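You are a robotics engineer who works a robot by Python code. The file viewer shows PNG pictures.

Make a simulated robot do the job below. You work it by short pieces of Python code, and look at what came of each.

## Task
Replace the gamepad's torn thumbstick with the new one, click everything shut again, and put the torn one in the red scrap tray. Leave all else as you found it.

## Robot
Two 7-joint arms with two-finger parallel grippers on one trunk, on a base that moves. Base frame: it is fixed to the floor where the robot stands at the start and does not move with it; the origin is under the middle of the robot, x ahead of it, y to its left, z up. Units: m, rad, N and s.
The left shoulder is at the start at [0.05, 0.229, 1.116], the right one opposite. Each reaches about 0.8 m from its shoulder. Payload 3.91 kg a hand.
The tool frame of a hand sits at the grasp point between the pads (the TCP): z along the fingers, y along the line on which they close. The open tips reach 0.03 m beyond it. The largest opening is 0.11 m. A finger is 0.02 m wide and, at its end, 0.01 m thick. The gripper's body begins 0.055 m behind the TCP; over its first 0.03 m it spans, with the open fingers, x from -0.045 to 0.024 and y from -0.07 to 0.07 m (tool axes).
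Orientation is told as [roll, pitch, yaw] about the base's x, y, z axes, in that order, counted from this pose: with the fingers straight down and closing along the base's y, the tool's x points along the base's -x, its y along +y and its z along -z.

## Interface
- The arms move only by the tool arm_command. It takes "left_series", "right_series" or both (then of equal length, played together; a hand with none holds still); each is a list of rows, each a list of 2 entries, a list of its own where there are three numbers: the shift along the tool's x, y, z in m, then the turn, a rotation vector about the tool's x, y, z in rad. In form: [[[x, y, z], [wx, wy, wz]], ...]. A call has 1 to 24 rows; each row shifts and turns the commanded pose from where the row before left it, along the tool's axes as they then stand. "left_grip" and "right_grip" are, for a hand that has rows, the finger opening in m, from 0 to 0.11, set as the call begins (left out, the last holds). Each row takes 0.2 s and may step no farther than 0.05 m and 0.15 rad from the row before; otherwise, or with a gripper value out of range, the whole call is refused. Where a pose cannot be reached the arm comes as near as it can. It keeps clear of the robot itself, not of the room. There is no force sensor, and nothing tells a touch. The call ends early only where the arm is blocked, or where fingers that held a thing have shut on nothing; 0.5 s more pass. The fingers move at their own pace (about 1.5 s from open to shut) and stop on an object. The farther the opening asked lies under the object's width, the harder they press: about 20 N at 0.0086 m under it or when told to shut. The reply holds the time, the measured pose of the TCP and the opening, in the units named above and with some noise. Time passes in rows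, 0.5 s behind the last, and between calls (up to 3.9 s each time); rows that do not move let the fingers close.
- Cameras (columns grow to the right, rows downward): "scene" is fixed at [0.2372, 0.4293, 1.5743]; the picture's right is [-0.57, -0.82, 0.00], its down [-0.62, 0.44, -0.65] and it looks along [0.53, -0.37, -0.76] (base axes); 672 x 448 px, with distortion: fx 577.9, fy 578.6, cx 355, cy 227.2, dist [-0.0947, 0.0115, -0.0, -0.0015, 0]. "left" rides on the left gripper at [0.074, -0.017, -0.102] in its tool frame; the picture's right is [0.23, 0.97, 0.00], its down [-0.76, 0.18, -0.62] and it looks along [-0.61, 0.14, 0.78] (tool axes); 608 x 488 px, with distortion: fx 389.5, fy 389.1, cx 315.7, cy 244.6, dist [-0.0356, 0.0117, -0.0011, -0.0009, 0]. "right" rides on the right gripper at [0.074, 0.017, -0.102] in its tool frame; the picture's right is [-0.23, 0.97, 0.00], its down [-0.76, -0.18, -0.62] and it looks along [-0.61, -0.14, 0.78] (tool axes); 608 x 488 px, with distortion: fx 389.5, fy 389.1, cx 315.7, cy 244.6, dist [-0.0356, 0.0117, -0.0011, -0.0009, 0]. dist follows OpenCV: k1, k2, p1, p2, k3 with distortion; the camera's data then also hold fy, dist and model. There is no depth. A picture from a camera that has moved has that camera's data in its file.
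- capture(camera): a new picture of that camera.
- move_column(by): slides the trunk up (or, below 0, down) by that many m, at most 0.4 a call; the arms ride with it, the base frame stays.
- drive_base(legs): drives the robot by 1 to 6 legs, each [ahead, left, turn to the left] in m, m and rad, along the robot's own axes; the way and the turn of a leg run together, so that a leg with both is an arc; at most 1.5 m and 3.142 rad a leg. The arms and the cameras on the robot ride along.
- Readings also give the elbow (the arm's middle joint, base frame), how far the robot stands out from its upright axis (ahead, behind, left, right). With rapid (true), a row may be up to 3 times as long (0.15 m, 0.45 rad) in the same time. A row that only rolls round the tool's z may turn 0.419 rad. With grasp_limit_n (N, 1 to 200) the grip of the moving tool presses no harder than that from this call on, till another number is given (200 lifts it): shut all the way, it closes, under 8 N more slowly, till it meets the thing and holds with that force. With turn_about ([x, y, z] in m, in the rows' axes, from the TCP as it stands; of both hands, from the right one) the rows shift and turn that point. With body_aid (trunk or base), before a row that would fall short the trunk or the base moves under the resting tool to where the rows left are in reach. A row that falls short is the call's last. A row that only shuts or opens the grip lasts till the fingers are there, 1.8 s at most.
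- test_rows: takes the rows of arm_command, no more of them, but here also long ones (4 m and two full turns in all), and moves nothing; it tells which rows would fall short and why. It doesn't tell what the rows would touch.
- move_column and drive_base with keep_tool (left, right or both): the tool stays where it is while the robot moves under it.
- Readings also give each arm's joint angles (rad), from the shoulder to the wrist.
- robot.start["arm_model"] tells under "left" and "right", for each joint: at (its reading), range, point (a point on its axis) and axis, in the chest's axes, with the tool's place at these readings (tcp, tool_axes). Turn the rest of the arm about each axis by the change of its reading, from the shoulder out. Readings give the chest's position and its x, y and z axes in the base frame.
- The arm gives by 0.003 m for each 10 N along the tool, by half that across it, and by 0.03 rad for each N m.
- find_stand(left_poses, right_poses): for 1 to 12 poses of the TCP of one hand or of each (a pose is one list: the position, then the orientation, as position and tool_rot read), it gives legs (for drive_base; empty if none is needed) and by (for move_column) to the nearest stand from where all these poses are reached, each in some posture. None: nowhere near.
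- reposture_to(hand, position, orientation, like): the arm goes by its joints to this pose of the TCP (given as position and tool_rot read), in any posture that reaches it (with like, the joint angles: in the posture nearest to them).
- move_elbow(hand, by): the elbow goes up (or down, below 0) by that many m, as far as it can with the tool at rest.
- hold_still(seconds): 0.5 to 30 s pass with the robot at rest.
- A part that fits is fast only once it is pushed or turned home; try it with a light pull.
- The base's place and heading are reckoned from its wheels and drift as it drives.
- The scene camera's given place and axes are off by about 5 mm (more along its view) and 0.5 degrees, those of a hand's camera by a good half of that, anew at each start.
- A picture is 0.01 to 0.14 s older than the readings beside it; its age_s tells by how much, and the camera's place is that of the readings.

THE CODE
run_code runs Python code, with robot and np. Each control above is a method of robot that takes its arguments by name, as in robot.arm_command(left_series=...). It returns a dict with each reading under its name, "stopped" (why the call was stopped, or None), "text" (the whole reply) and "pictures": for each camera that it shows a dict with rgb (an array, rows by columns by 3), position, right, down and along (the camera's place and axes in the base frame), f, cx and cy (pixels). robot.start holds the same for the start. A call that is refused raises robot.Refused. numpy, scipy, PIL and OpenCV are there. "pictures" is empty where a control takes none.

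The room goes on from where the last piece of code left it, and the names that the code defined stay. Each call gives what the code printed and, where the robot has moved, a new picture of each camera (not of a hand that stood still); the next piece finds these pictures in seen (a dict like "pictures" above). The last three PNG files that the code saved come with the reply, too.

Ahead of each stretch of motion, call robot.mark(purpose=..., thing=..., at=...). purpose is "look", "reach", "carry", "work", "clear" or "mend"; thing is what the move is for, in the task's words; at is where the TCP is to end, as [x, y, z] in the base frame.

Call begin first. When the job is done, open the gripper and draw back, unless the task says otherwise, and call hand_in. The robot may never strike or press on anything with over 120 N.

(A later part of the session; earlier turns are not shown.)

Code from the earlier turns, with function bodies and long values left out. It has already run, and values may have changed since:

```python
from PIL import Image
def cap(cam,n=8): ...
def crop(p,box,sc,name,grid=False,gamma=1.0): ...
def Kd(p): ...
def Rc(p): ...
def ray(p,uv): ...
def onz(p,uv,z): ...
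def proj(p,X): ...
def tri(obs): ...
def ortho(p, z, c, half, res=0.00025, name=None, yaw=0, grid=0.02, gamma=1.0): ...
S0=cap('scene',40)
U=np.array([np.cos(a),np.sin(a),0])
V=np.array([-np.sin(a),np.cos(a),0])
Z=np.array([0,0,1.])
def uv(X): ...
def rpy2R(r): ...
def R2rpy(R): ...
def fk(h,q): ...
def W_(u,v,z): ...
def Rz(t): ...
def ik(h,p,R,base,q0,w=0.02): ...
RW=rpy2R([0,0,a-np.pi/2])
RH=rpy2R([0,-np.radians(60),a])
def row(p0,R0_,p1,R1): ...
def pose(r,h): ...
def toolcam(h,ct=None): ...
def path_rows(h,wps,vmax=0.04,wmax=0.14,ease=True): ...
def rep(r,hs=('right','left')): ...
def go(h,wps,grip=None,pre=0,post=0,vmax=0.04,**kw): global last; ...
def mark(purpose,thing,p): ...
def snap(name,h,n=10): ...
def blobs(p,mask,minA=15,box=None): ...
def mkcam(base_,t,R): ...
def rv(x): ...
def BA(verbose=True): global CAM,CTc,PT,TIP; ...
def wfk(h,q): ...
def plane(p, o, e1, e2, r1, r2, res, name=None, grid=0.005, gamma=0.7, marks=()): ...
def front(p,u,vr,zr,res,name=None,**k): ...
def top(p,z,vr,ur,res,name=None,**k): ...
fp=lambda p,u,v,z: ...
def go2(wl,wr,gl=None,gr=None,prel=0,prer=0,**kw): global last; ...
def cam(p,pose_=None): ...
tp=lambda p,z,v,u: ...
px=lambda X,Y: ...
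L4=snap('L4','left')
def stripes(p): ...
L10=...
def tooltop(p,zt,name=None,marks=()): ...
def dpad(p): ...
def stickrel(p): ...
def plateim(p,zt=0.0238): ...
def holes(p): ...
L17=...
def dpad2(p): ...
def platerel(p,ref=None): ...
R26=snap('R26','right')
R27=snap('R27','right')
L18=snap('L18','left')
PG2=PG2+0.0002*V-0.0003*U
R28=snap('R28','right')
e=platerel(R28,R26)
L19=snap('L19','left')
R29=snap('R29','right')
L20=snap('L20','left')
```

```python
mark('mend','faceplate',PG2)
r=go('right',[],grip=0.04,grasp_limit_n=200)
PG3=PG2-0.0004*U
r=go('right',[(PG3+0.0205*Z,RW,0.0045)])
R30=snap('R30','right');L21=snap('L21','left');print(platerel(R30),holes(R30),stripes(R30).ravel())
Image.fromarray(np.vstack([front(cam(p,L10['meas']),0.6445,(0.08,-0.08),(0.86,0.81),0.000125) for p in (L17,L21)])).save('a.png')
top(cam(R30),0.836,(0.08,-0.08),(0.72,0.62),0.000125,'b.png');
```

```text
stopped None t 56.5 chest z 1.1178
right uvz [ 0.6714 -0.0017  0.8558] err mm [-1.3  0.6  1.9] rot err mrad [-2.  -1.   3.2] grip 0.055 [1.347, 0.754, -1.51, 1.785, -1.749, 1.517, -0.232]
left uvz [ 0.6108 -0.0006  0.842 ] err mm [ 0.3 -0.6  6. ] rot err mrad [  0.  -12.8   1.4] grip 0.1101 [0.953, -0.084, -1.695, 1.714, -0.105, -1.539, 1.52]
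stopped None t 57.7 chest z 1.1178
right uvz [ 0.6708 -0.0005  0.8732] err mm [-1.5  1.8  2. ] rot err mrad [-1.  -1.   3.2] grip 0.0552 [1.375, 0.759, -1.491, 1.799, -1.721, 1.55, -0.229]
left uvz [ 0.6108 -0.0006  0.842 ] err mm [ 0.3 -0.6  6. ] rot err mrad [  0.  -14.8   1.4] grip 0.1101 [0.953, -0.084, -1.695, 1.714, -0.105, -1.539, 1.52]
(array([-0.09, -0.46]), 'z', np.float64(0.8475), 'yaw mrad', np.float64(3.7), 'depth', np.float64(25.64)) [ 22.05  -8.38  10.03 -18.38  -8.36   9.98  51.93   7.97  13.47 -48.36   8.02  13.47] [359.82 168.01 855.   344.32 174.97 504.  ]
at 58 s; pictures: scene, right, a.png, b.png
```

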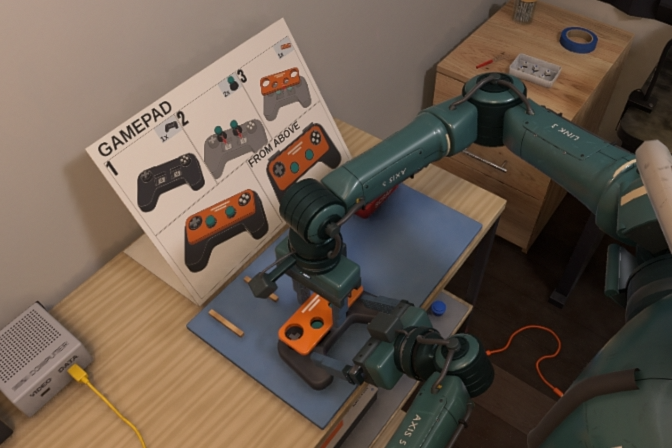

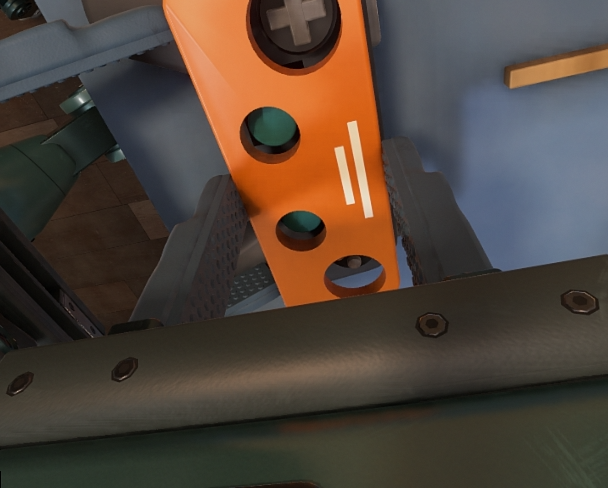

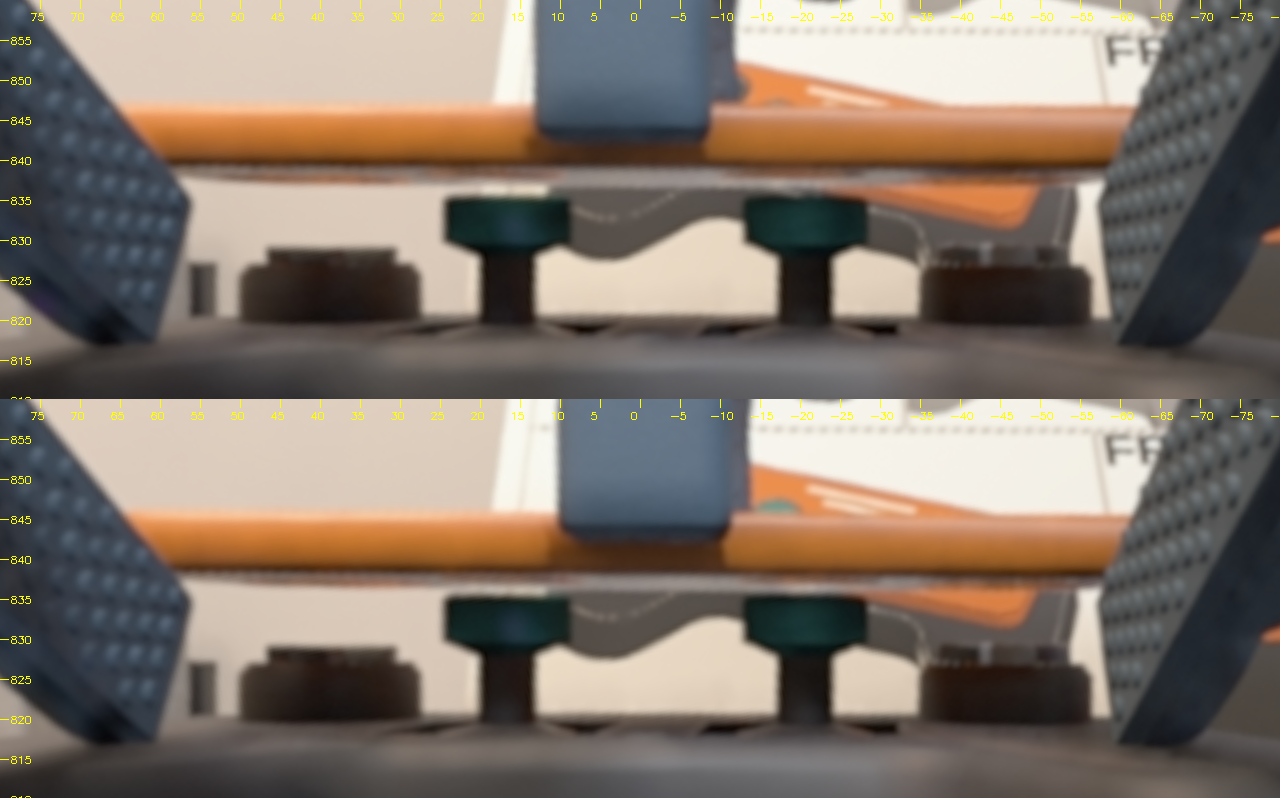

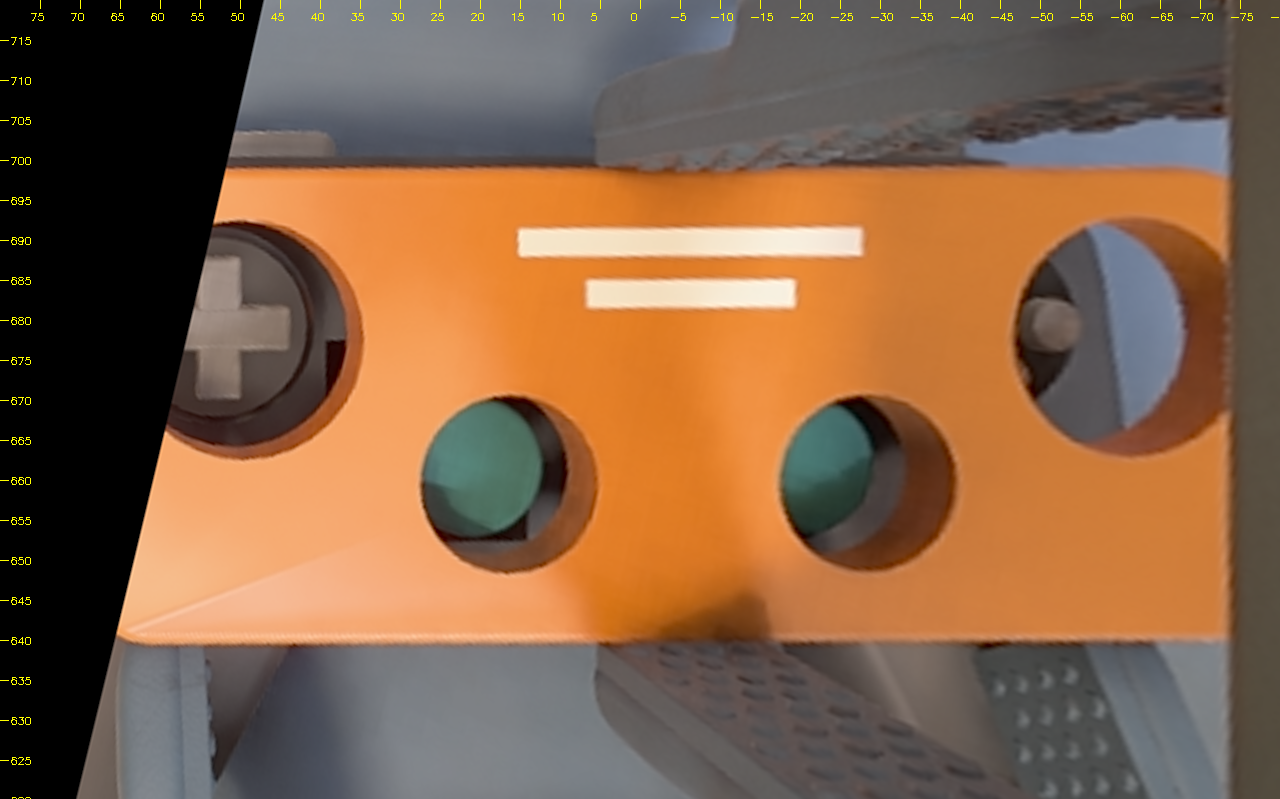

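```python
PG3=PG3+0.0006*V+0.0005*Z
r=go('right',[(PG3+0.018*Z,RW),(PG3+0.003*Z,RW,0.003)])
R31=snap('R31','right');e=platerel(R31,R30);print(e,stripes(R31).ravel())
if e[2]<0.832:
    PG3=PG3-0.7*(e[0][0]*U+e[0][1]*V)/1000
    r=go('right',[(PG3,RW,0.0015),(PG3-0.0092*Z,RW,0.002)],post=2)
    R32=snap('R32','right');print(platerel(R32,R30),stripes(R32).ravel())
L22=snap('L22','left')
Image.fromarray(np.vstack([front(cam(p,L10['meas']),0.6445,(0.065,-0.065),(0.842,0.81),0.0001) for p in (L4,L19,L22)])).save('a.png')
```

```text
stopped None t 59.2 chest z 1.1178
right uvz [ 0.6716 -0.0006  0.8564] err mm [-0.7  1.1  2.2] rot err mrad [-2.   1.   3.2] grip 0.0552 [1.346, 0.754, -1.504, 1.785, -1.749, 1.52, -0.232]
left uvz [ 0.6108 -0.0006  0.842 ] err mm [ 0.3 -0.6  6. ] rot err mrad [  0.  -14.8   1.4] grip 0.1101 [0.953, -0.084, -1.695, 1.714, -0.105, -1.539, 1.52]
(array([ 0.05, -0.14]), 'z', np.float64(0.8307), 'yaw mrad', np.float64(3.7), 'depth', np.float64(25.64)) [359.81 167.98 853.   344.32 175.04 499.  ]
stopped None t 61.3 chest z 1.1169
right uvz [ 0.6723 -0.0004  0.8508] err mm [0.  1.2 8.8] rot err mrad [-1.  -1.   1.2] grip 0.0552 [1.337, 0.75, -1.508, 1.777, -1.756, 1.513, -0.236]
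left uvz [ 0.6101 -0.0004  0.8419] err mm [-0.4 -0.4  5.9] rot err mrad [  0.  -14.8   1.4] grip 0.1101 [0.951, -0.084, -1.696, 1.712, -0.105, -1.538, 1.52]
(array([-0.07, -0.1 ]), 'z', np.float64(0.8251), 'yaw mrad', np.float64(1.7), 'depth', np.float64(25.64)) [359.75 167.97 858.   344.33 175.17 503.  ]
at 61 s; pictures: scene, right, a.png
```

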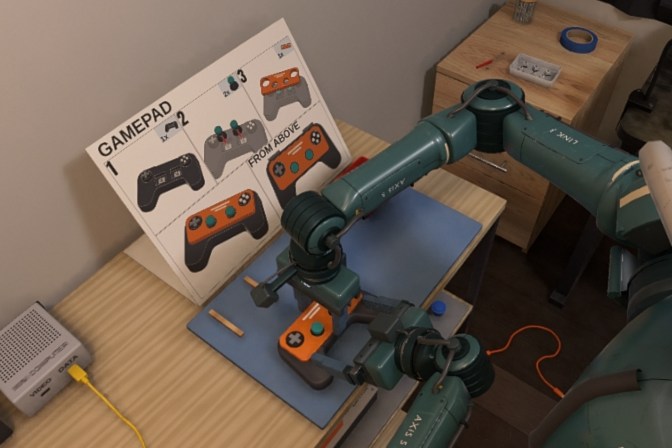

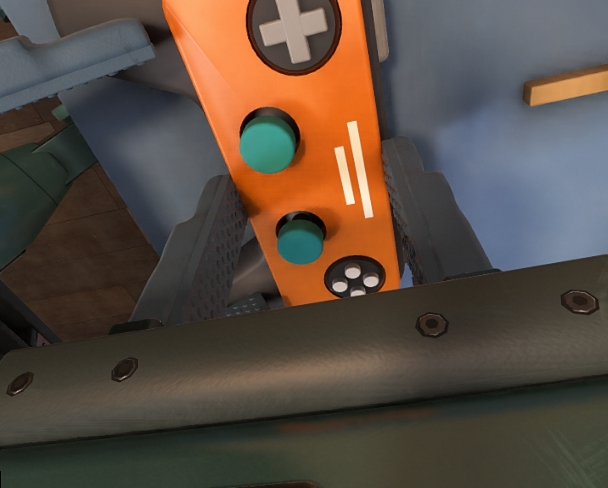

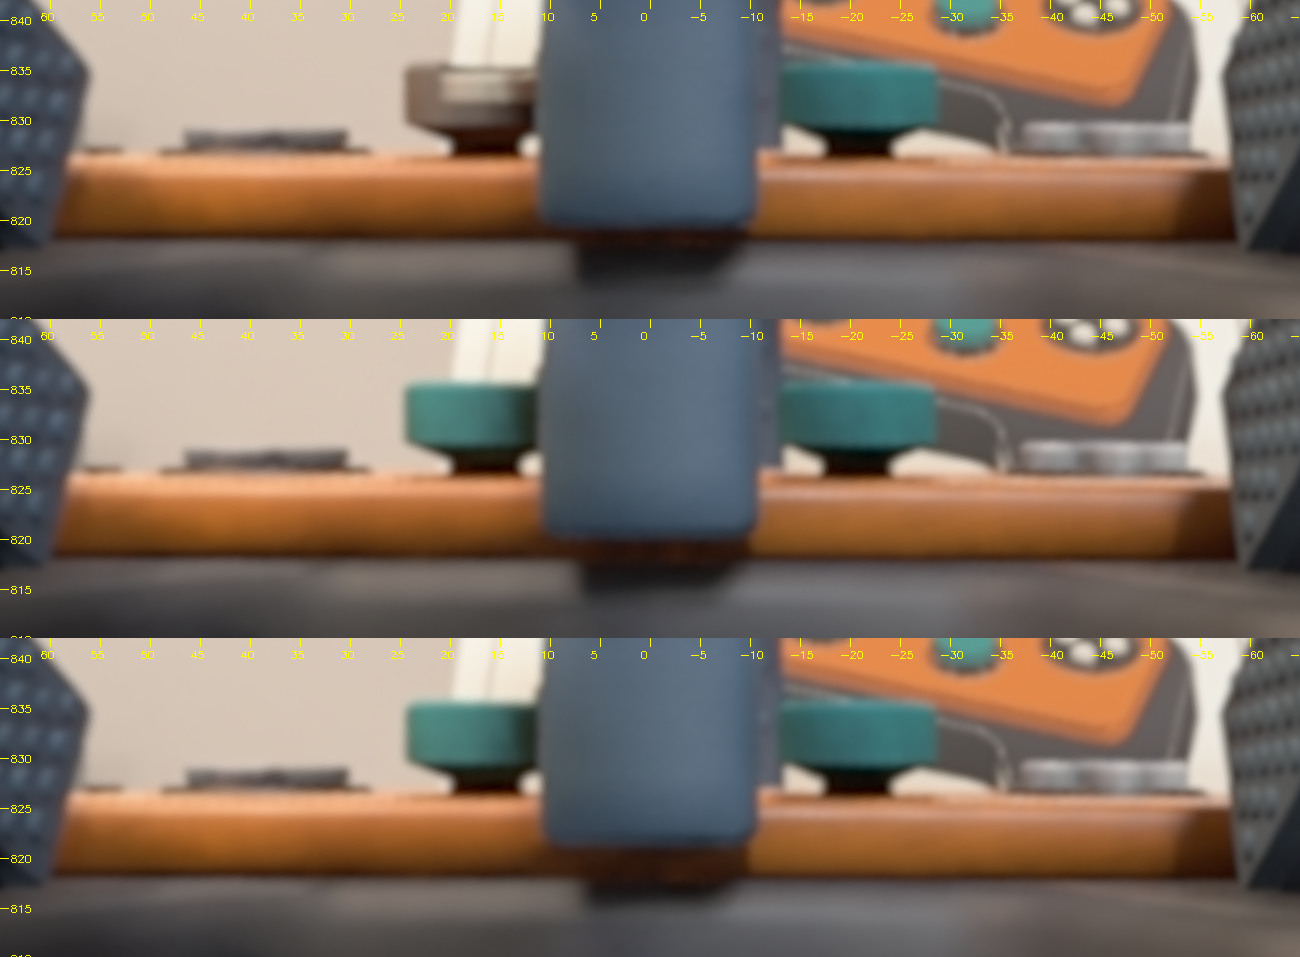

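```python
PL=W_(0.565,0.005,0.865)
mark('clear','gamepad',PL)
r=go2([(W_(0.609,0,0.844),RH,0.004),(W_(0.602,0,0.853),RH,0.012),(PL,RH,0.02)],[(PG3-0.002*Z,RW,0.0025)])
L23=snap('L23','left');R33=snap('R33','right')
mark('work','faceplate',PG3+0.003*Z)
r=go('right',[(PG3+0.0033*Z,RW,0.0011)])
L24=snap('L24','left');R34=snap('R34','right')
Image.fromarray(np.vstack([front(cam(p,L23['meas']),0.6445,(0.07,-0.07),(0.842,0.78),0.00011) for p in (L23,L24)])).save('a.png')
print(stripes(R33).ravel(),stripes(R34).ravel())
```

```text
stopped None t 62.9 chest z 1.1163
right uvz [ 0.6724 -0.0003  0.8509] err mm [0.2 1.3 1.7] rot err mrad [-2.   1.   1.2] grip 0.0552 [1.34, 0.752, -1.506, 1.782, -1.754, 1.517, -0.232]
left uvz [0.5646 0.006  0.866 ] err mm [-0.4  1.   1. ] rot err mrad [0.5 0.2 1.2] grip 0.1101 [0.96, -0.061, -1.707, 1.911, -0.091, -1.714, 1.513]
stopped None t 64.2 chest z 1.1163
right uvz [ 0.6715 -0.0007  0.8551] err mm [-0.7  0.9  0.6] rot err mrad [-2.   1.   3.2] grip 0.0552 [1.344, 0.754, -1.503, 1.789, -1.751, 1.522, -0.23]
left uvz [0.5654 0.0062 0.8662] err mm [0.4 1.2 1.2] rot err mrad [1.  0.2 2.1] grip 0.1101 [0.96, -0.061, -1.705, 1.909, -0.089, -1.714, 1.513]
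[359.77 168.01 854.   344.35 175.23 500.  ] [359.77 168.01 854.   344.33 175.17 499.  ]
at 64 s; pictures: scene, left, a.png
```

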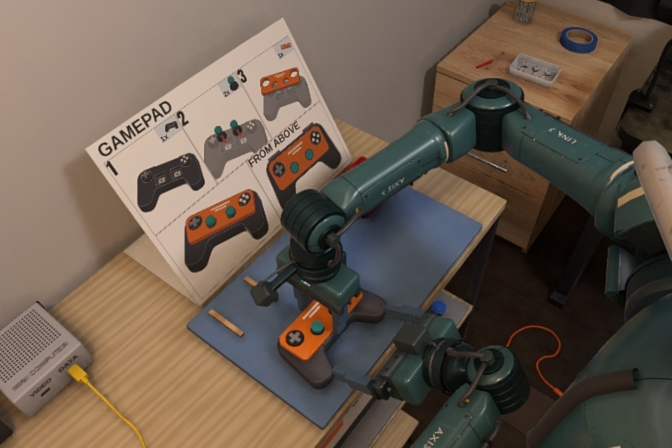

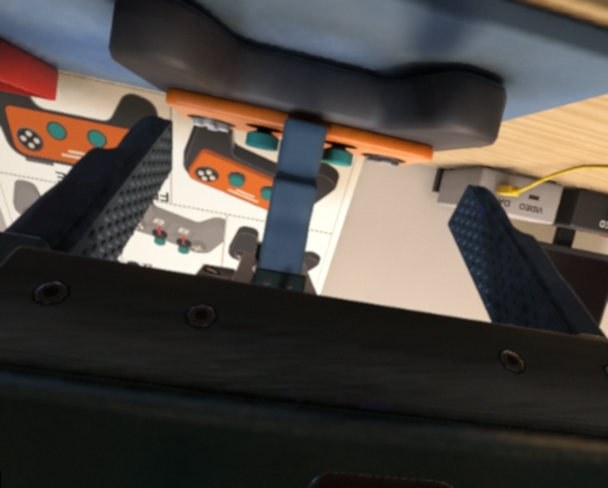

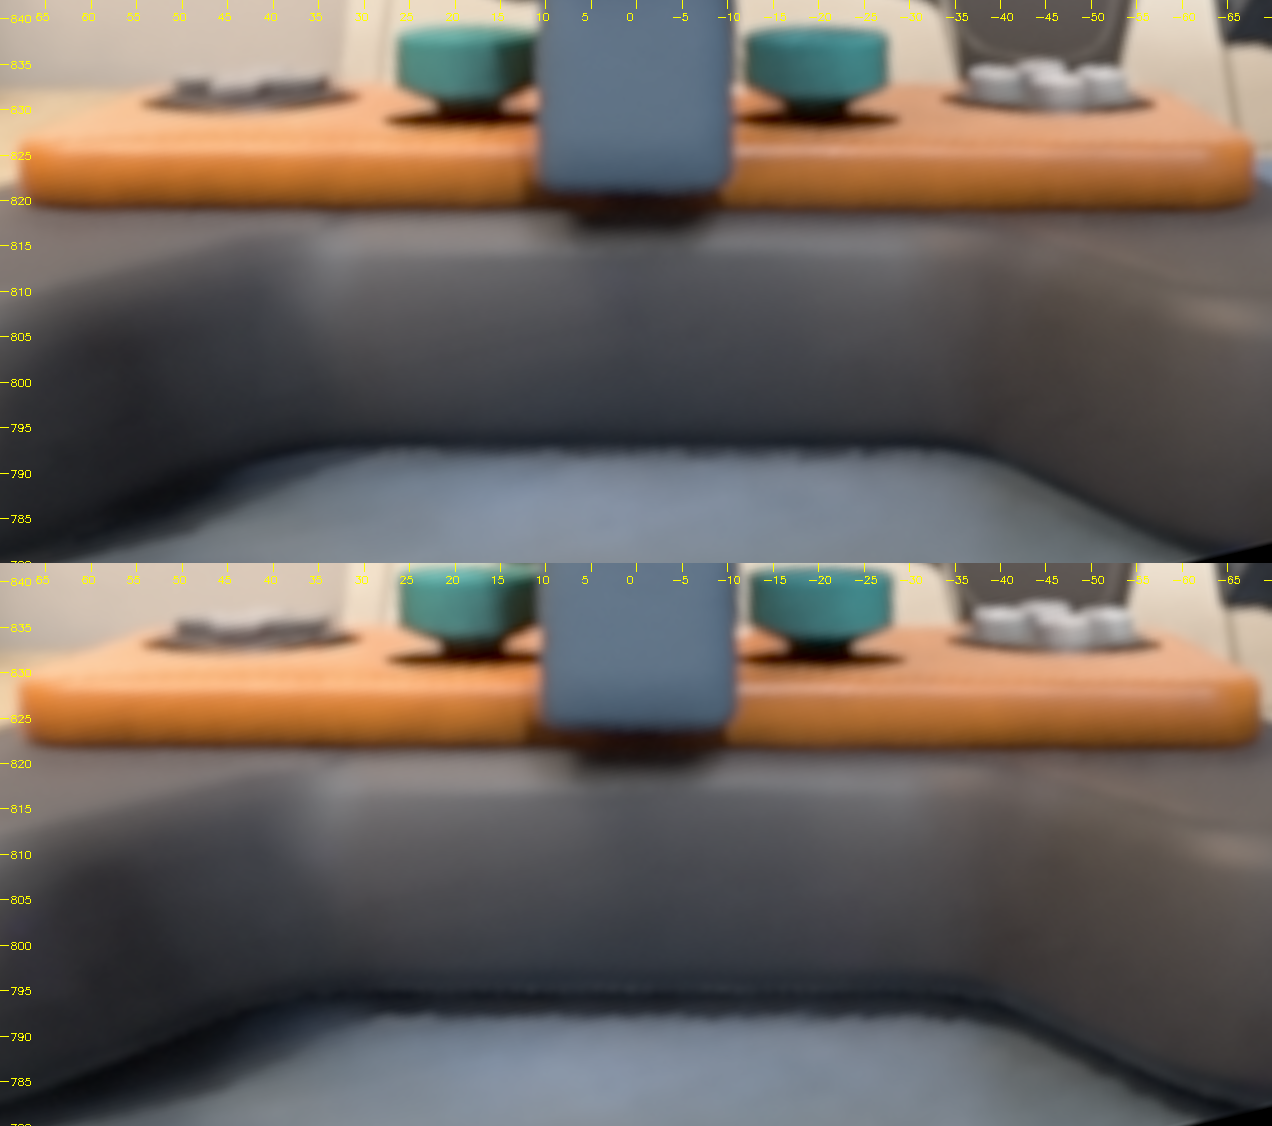

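```python
r=go('right',[(PG3-0.0012*Z,RW,0.0015)])
PE=W_(0.63,-0.12,0.96)
mark('clear','faceplate',PE)
r=go('right',[],grip=0.078)
if r['right_gripper_width']>0.07:
    r=go('right',[(PG3+0.035*Z,RW,0.018),(W_(0.665,-0.025,0.918),RW,0.025),(PE,RW,0.03)])
S5=cap('scene',16);L25=snap('L25','left');R35=snap('R35','right')
crop(S5,(190,140,420,400),4,'a.png',gamma=0.8)
Image.fromarray(np.vstack([front(cam(p,L23['meas']),0.6445,(0.07,-0.07),(0.842,0.78),0.00011) for p in (L23,L25)])).save('b.png')
Image.fromarray(np.hstack([S0['rgb'],S5['rgb']]).astype(np.uint8)).save('c.png')
```

```text
stopped None t 64.9 chest z 1.1164
right uvz [ 0.6724 -0.0017  0.853 ] err mm [ 0.1 -0.1  3. ] rot err mrad [-2.   1.   3.2] grip 0.0552 [1.339, 0.754, -1.504, 1.784, -1.754, 1.517, -0.234]
left uvz [0.5652 0.0062 0.8662] err mm [0.2 1.2 1.2] rot err mrad [1.  0.2 2.1] grip 0.1101 [0.96, -0.061, -1.705, 1.909, -0.089, -1.714, 1.513]
stopped None t 65.7 chest z 1.1163
right uvz [ 0.6726 -0.0012  0.8499] err mm [ 0.3  0.4 -0.1] rot err mrad [-2.   1.   3.2] grip 0.0782 [1.337, 0.754, -1.506, 1.784, -1.756, 1.515, -0.234]
left uvz [0.5653 0.0063 0.866 ] err mm [0.3 1.3 1. ] rot err mrad [1.  0.2 2.1] grip 0.1101 [0.96, -0.061, -1.705, 1.909, -0.089, -1.714, 1.513]
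stopped None t 68.0 chest z 1.1176
right uvz [ 0.6308 -0.1185  0.962 ] err mm [0.8 1.5 2. ] rot err mrad [-2.  -0.   4.2] grip 0.0782 [1.501, 1.173, -1.37, 2.115, -1.522, 1.702, -0.323]
left uvz [0.5654 0.0064 0.8659] err mm [0.4 1.4 0.9] rot err mrad [1.  0.2 2.1] grip 0.1101 [0.958, -0.061, -1.709, 1.908, -0.093, -1.712, 1.515]
at 68 s; pictures: scene, right, a.png, b.png, c.png
```

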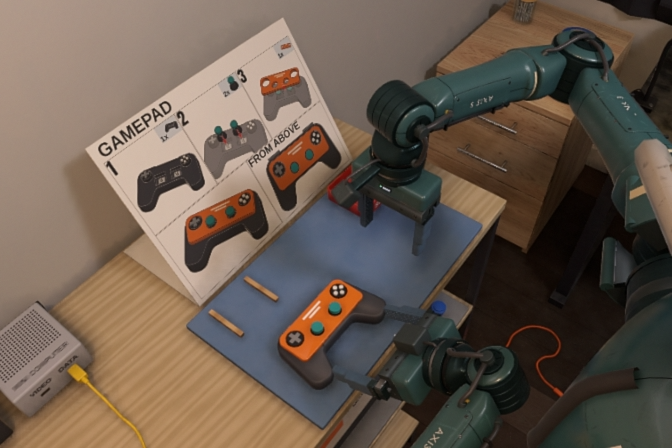

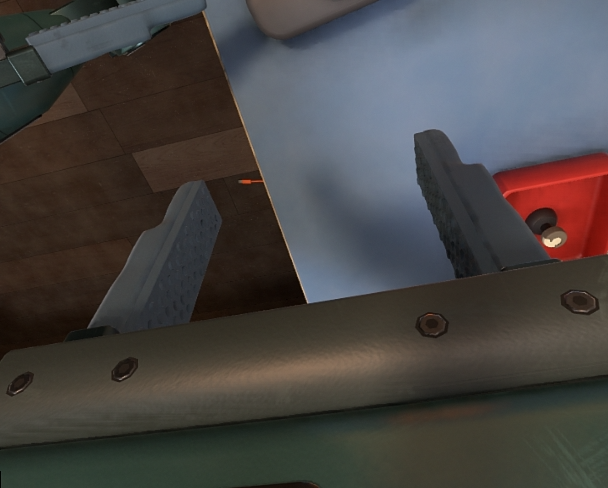

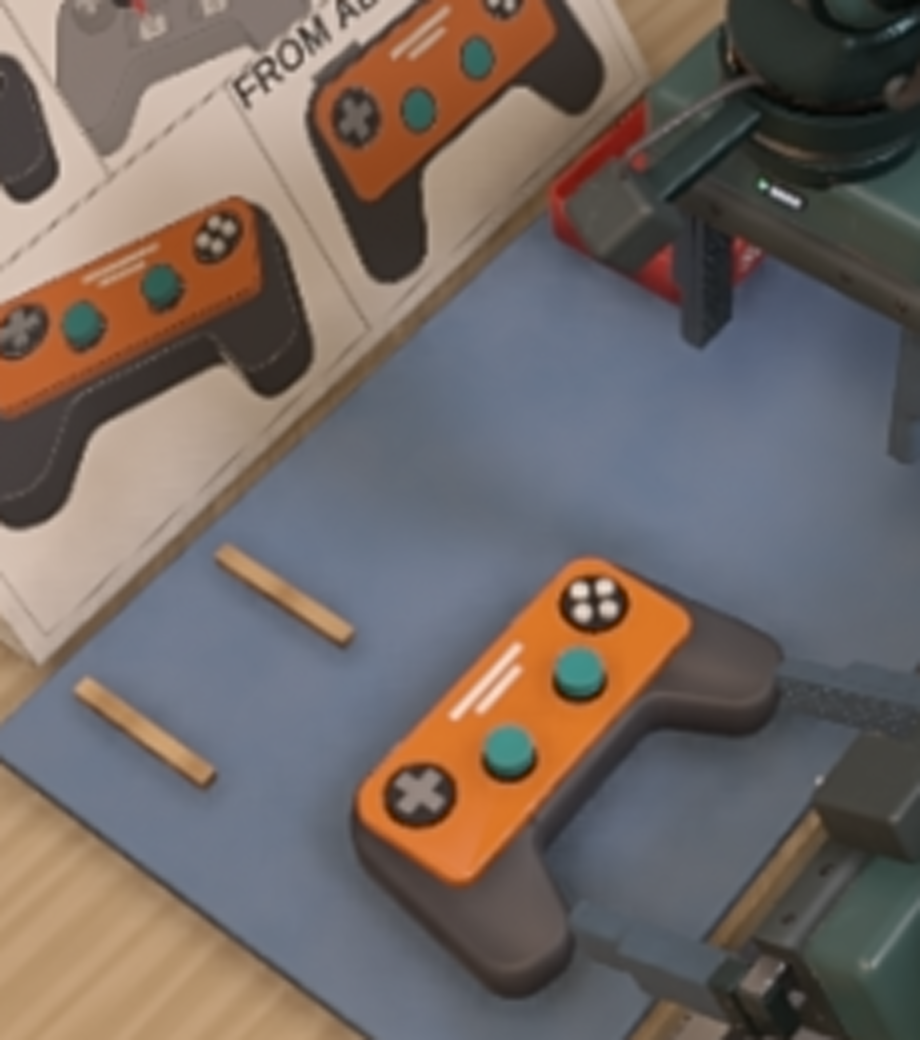

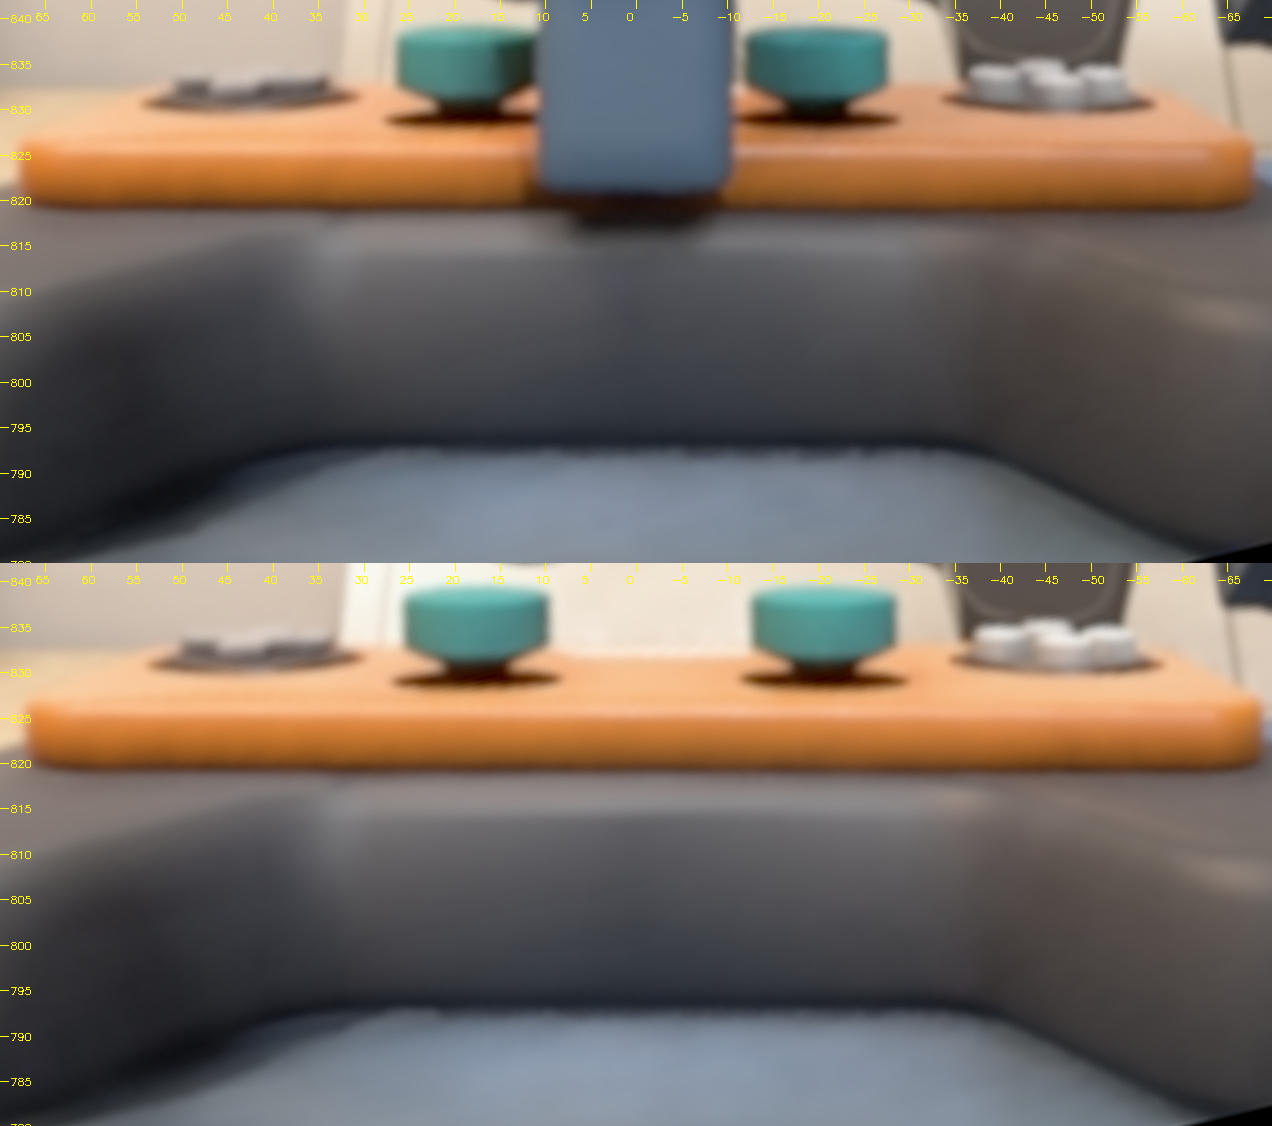

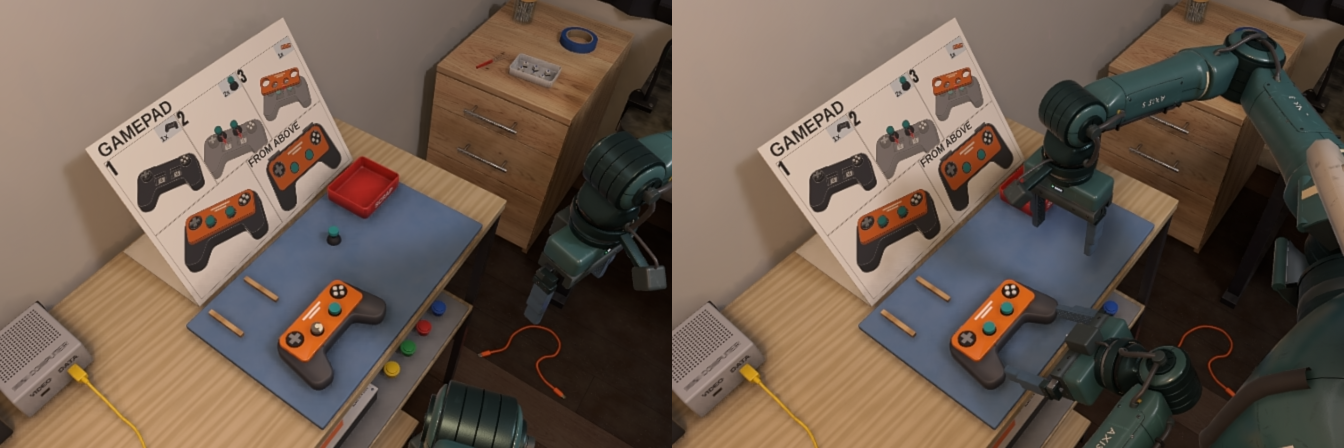

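```python
w=[(W_(0.52,0.05,0.92),RH,0.025)]
t=robot.test_rows(left_series=path_rows('left',w)[0])['text'];print(t)
if 'every row' in t:
    mark('clear','gamepad',w[0][0]);r=go('left',w)
```

```text
every row is in reach
stopped None t 69.3 chest z 1.1165
right uvz [ 0.6311 -0.1183  0.9618] err mm [1.1 1.7 1.8] rot err mrad [-2.   2.   3.2] grip 0.0782 [1.504, 1.169, -1.37, 2.112, -1.52, 1.705, -0.321]
left uvz [0.5201 0.0505 0.9198] err mm [ 0.1  0.5 -0.2] rot err mrad [2.  3.2 1.8] grip 0.1101 [1.005, 0.038, -1.648, 2.225, -0.044, -1.923, 1.464]
at 69 s; pictures: scene, left
```

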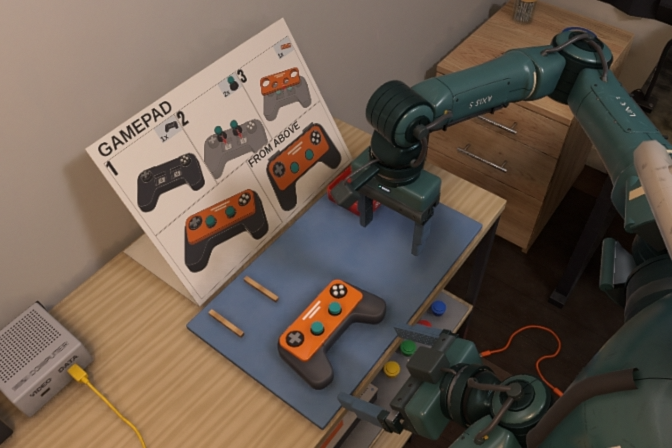

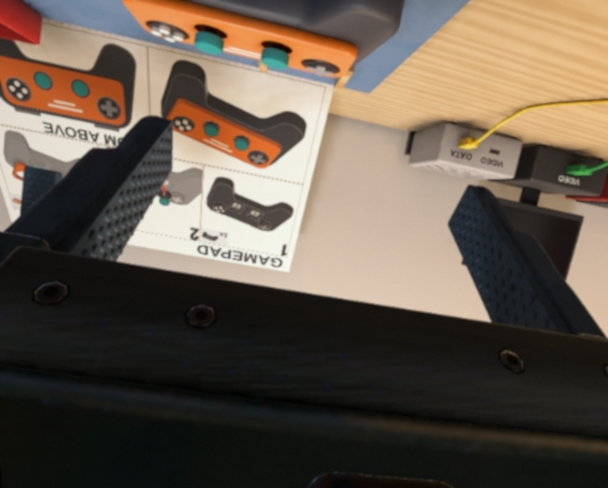

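Request:
hand_in()

```text
Handed in.
```

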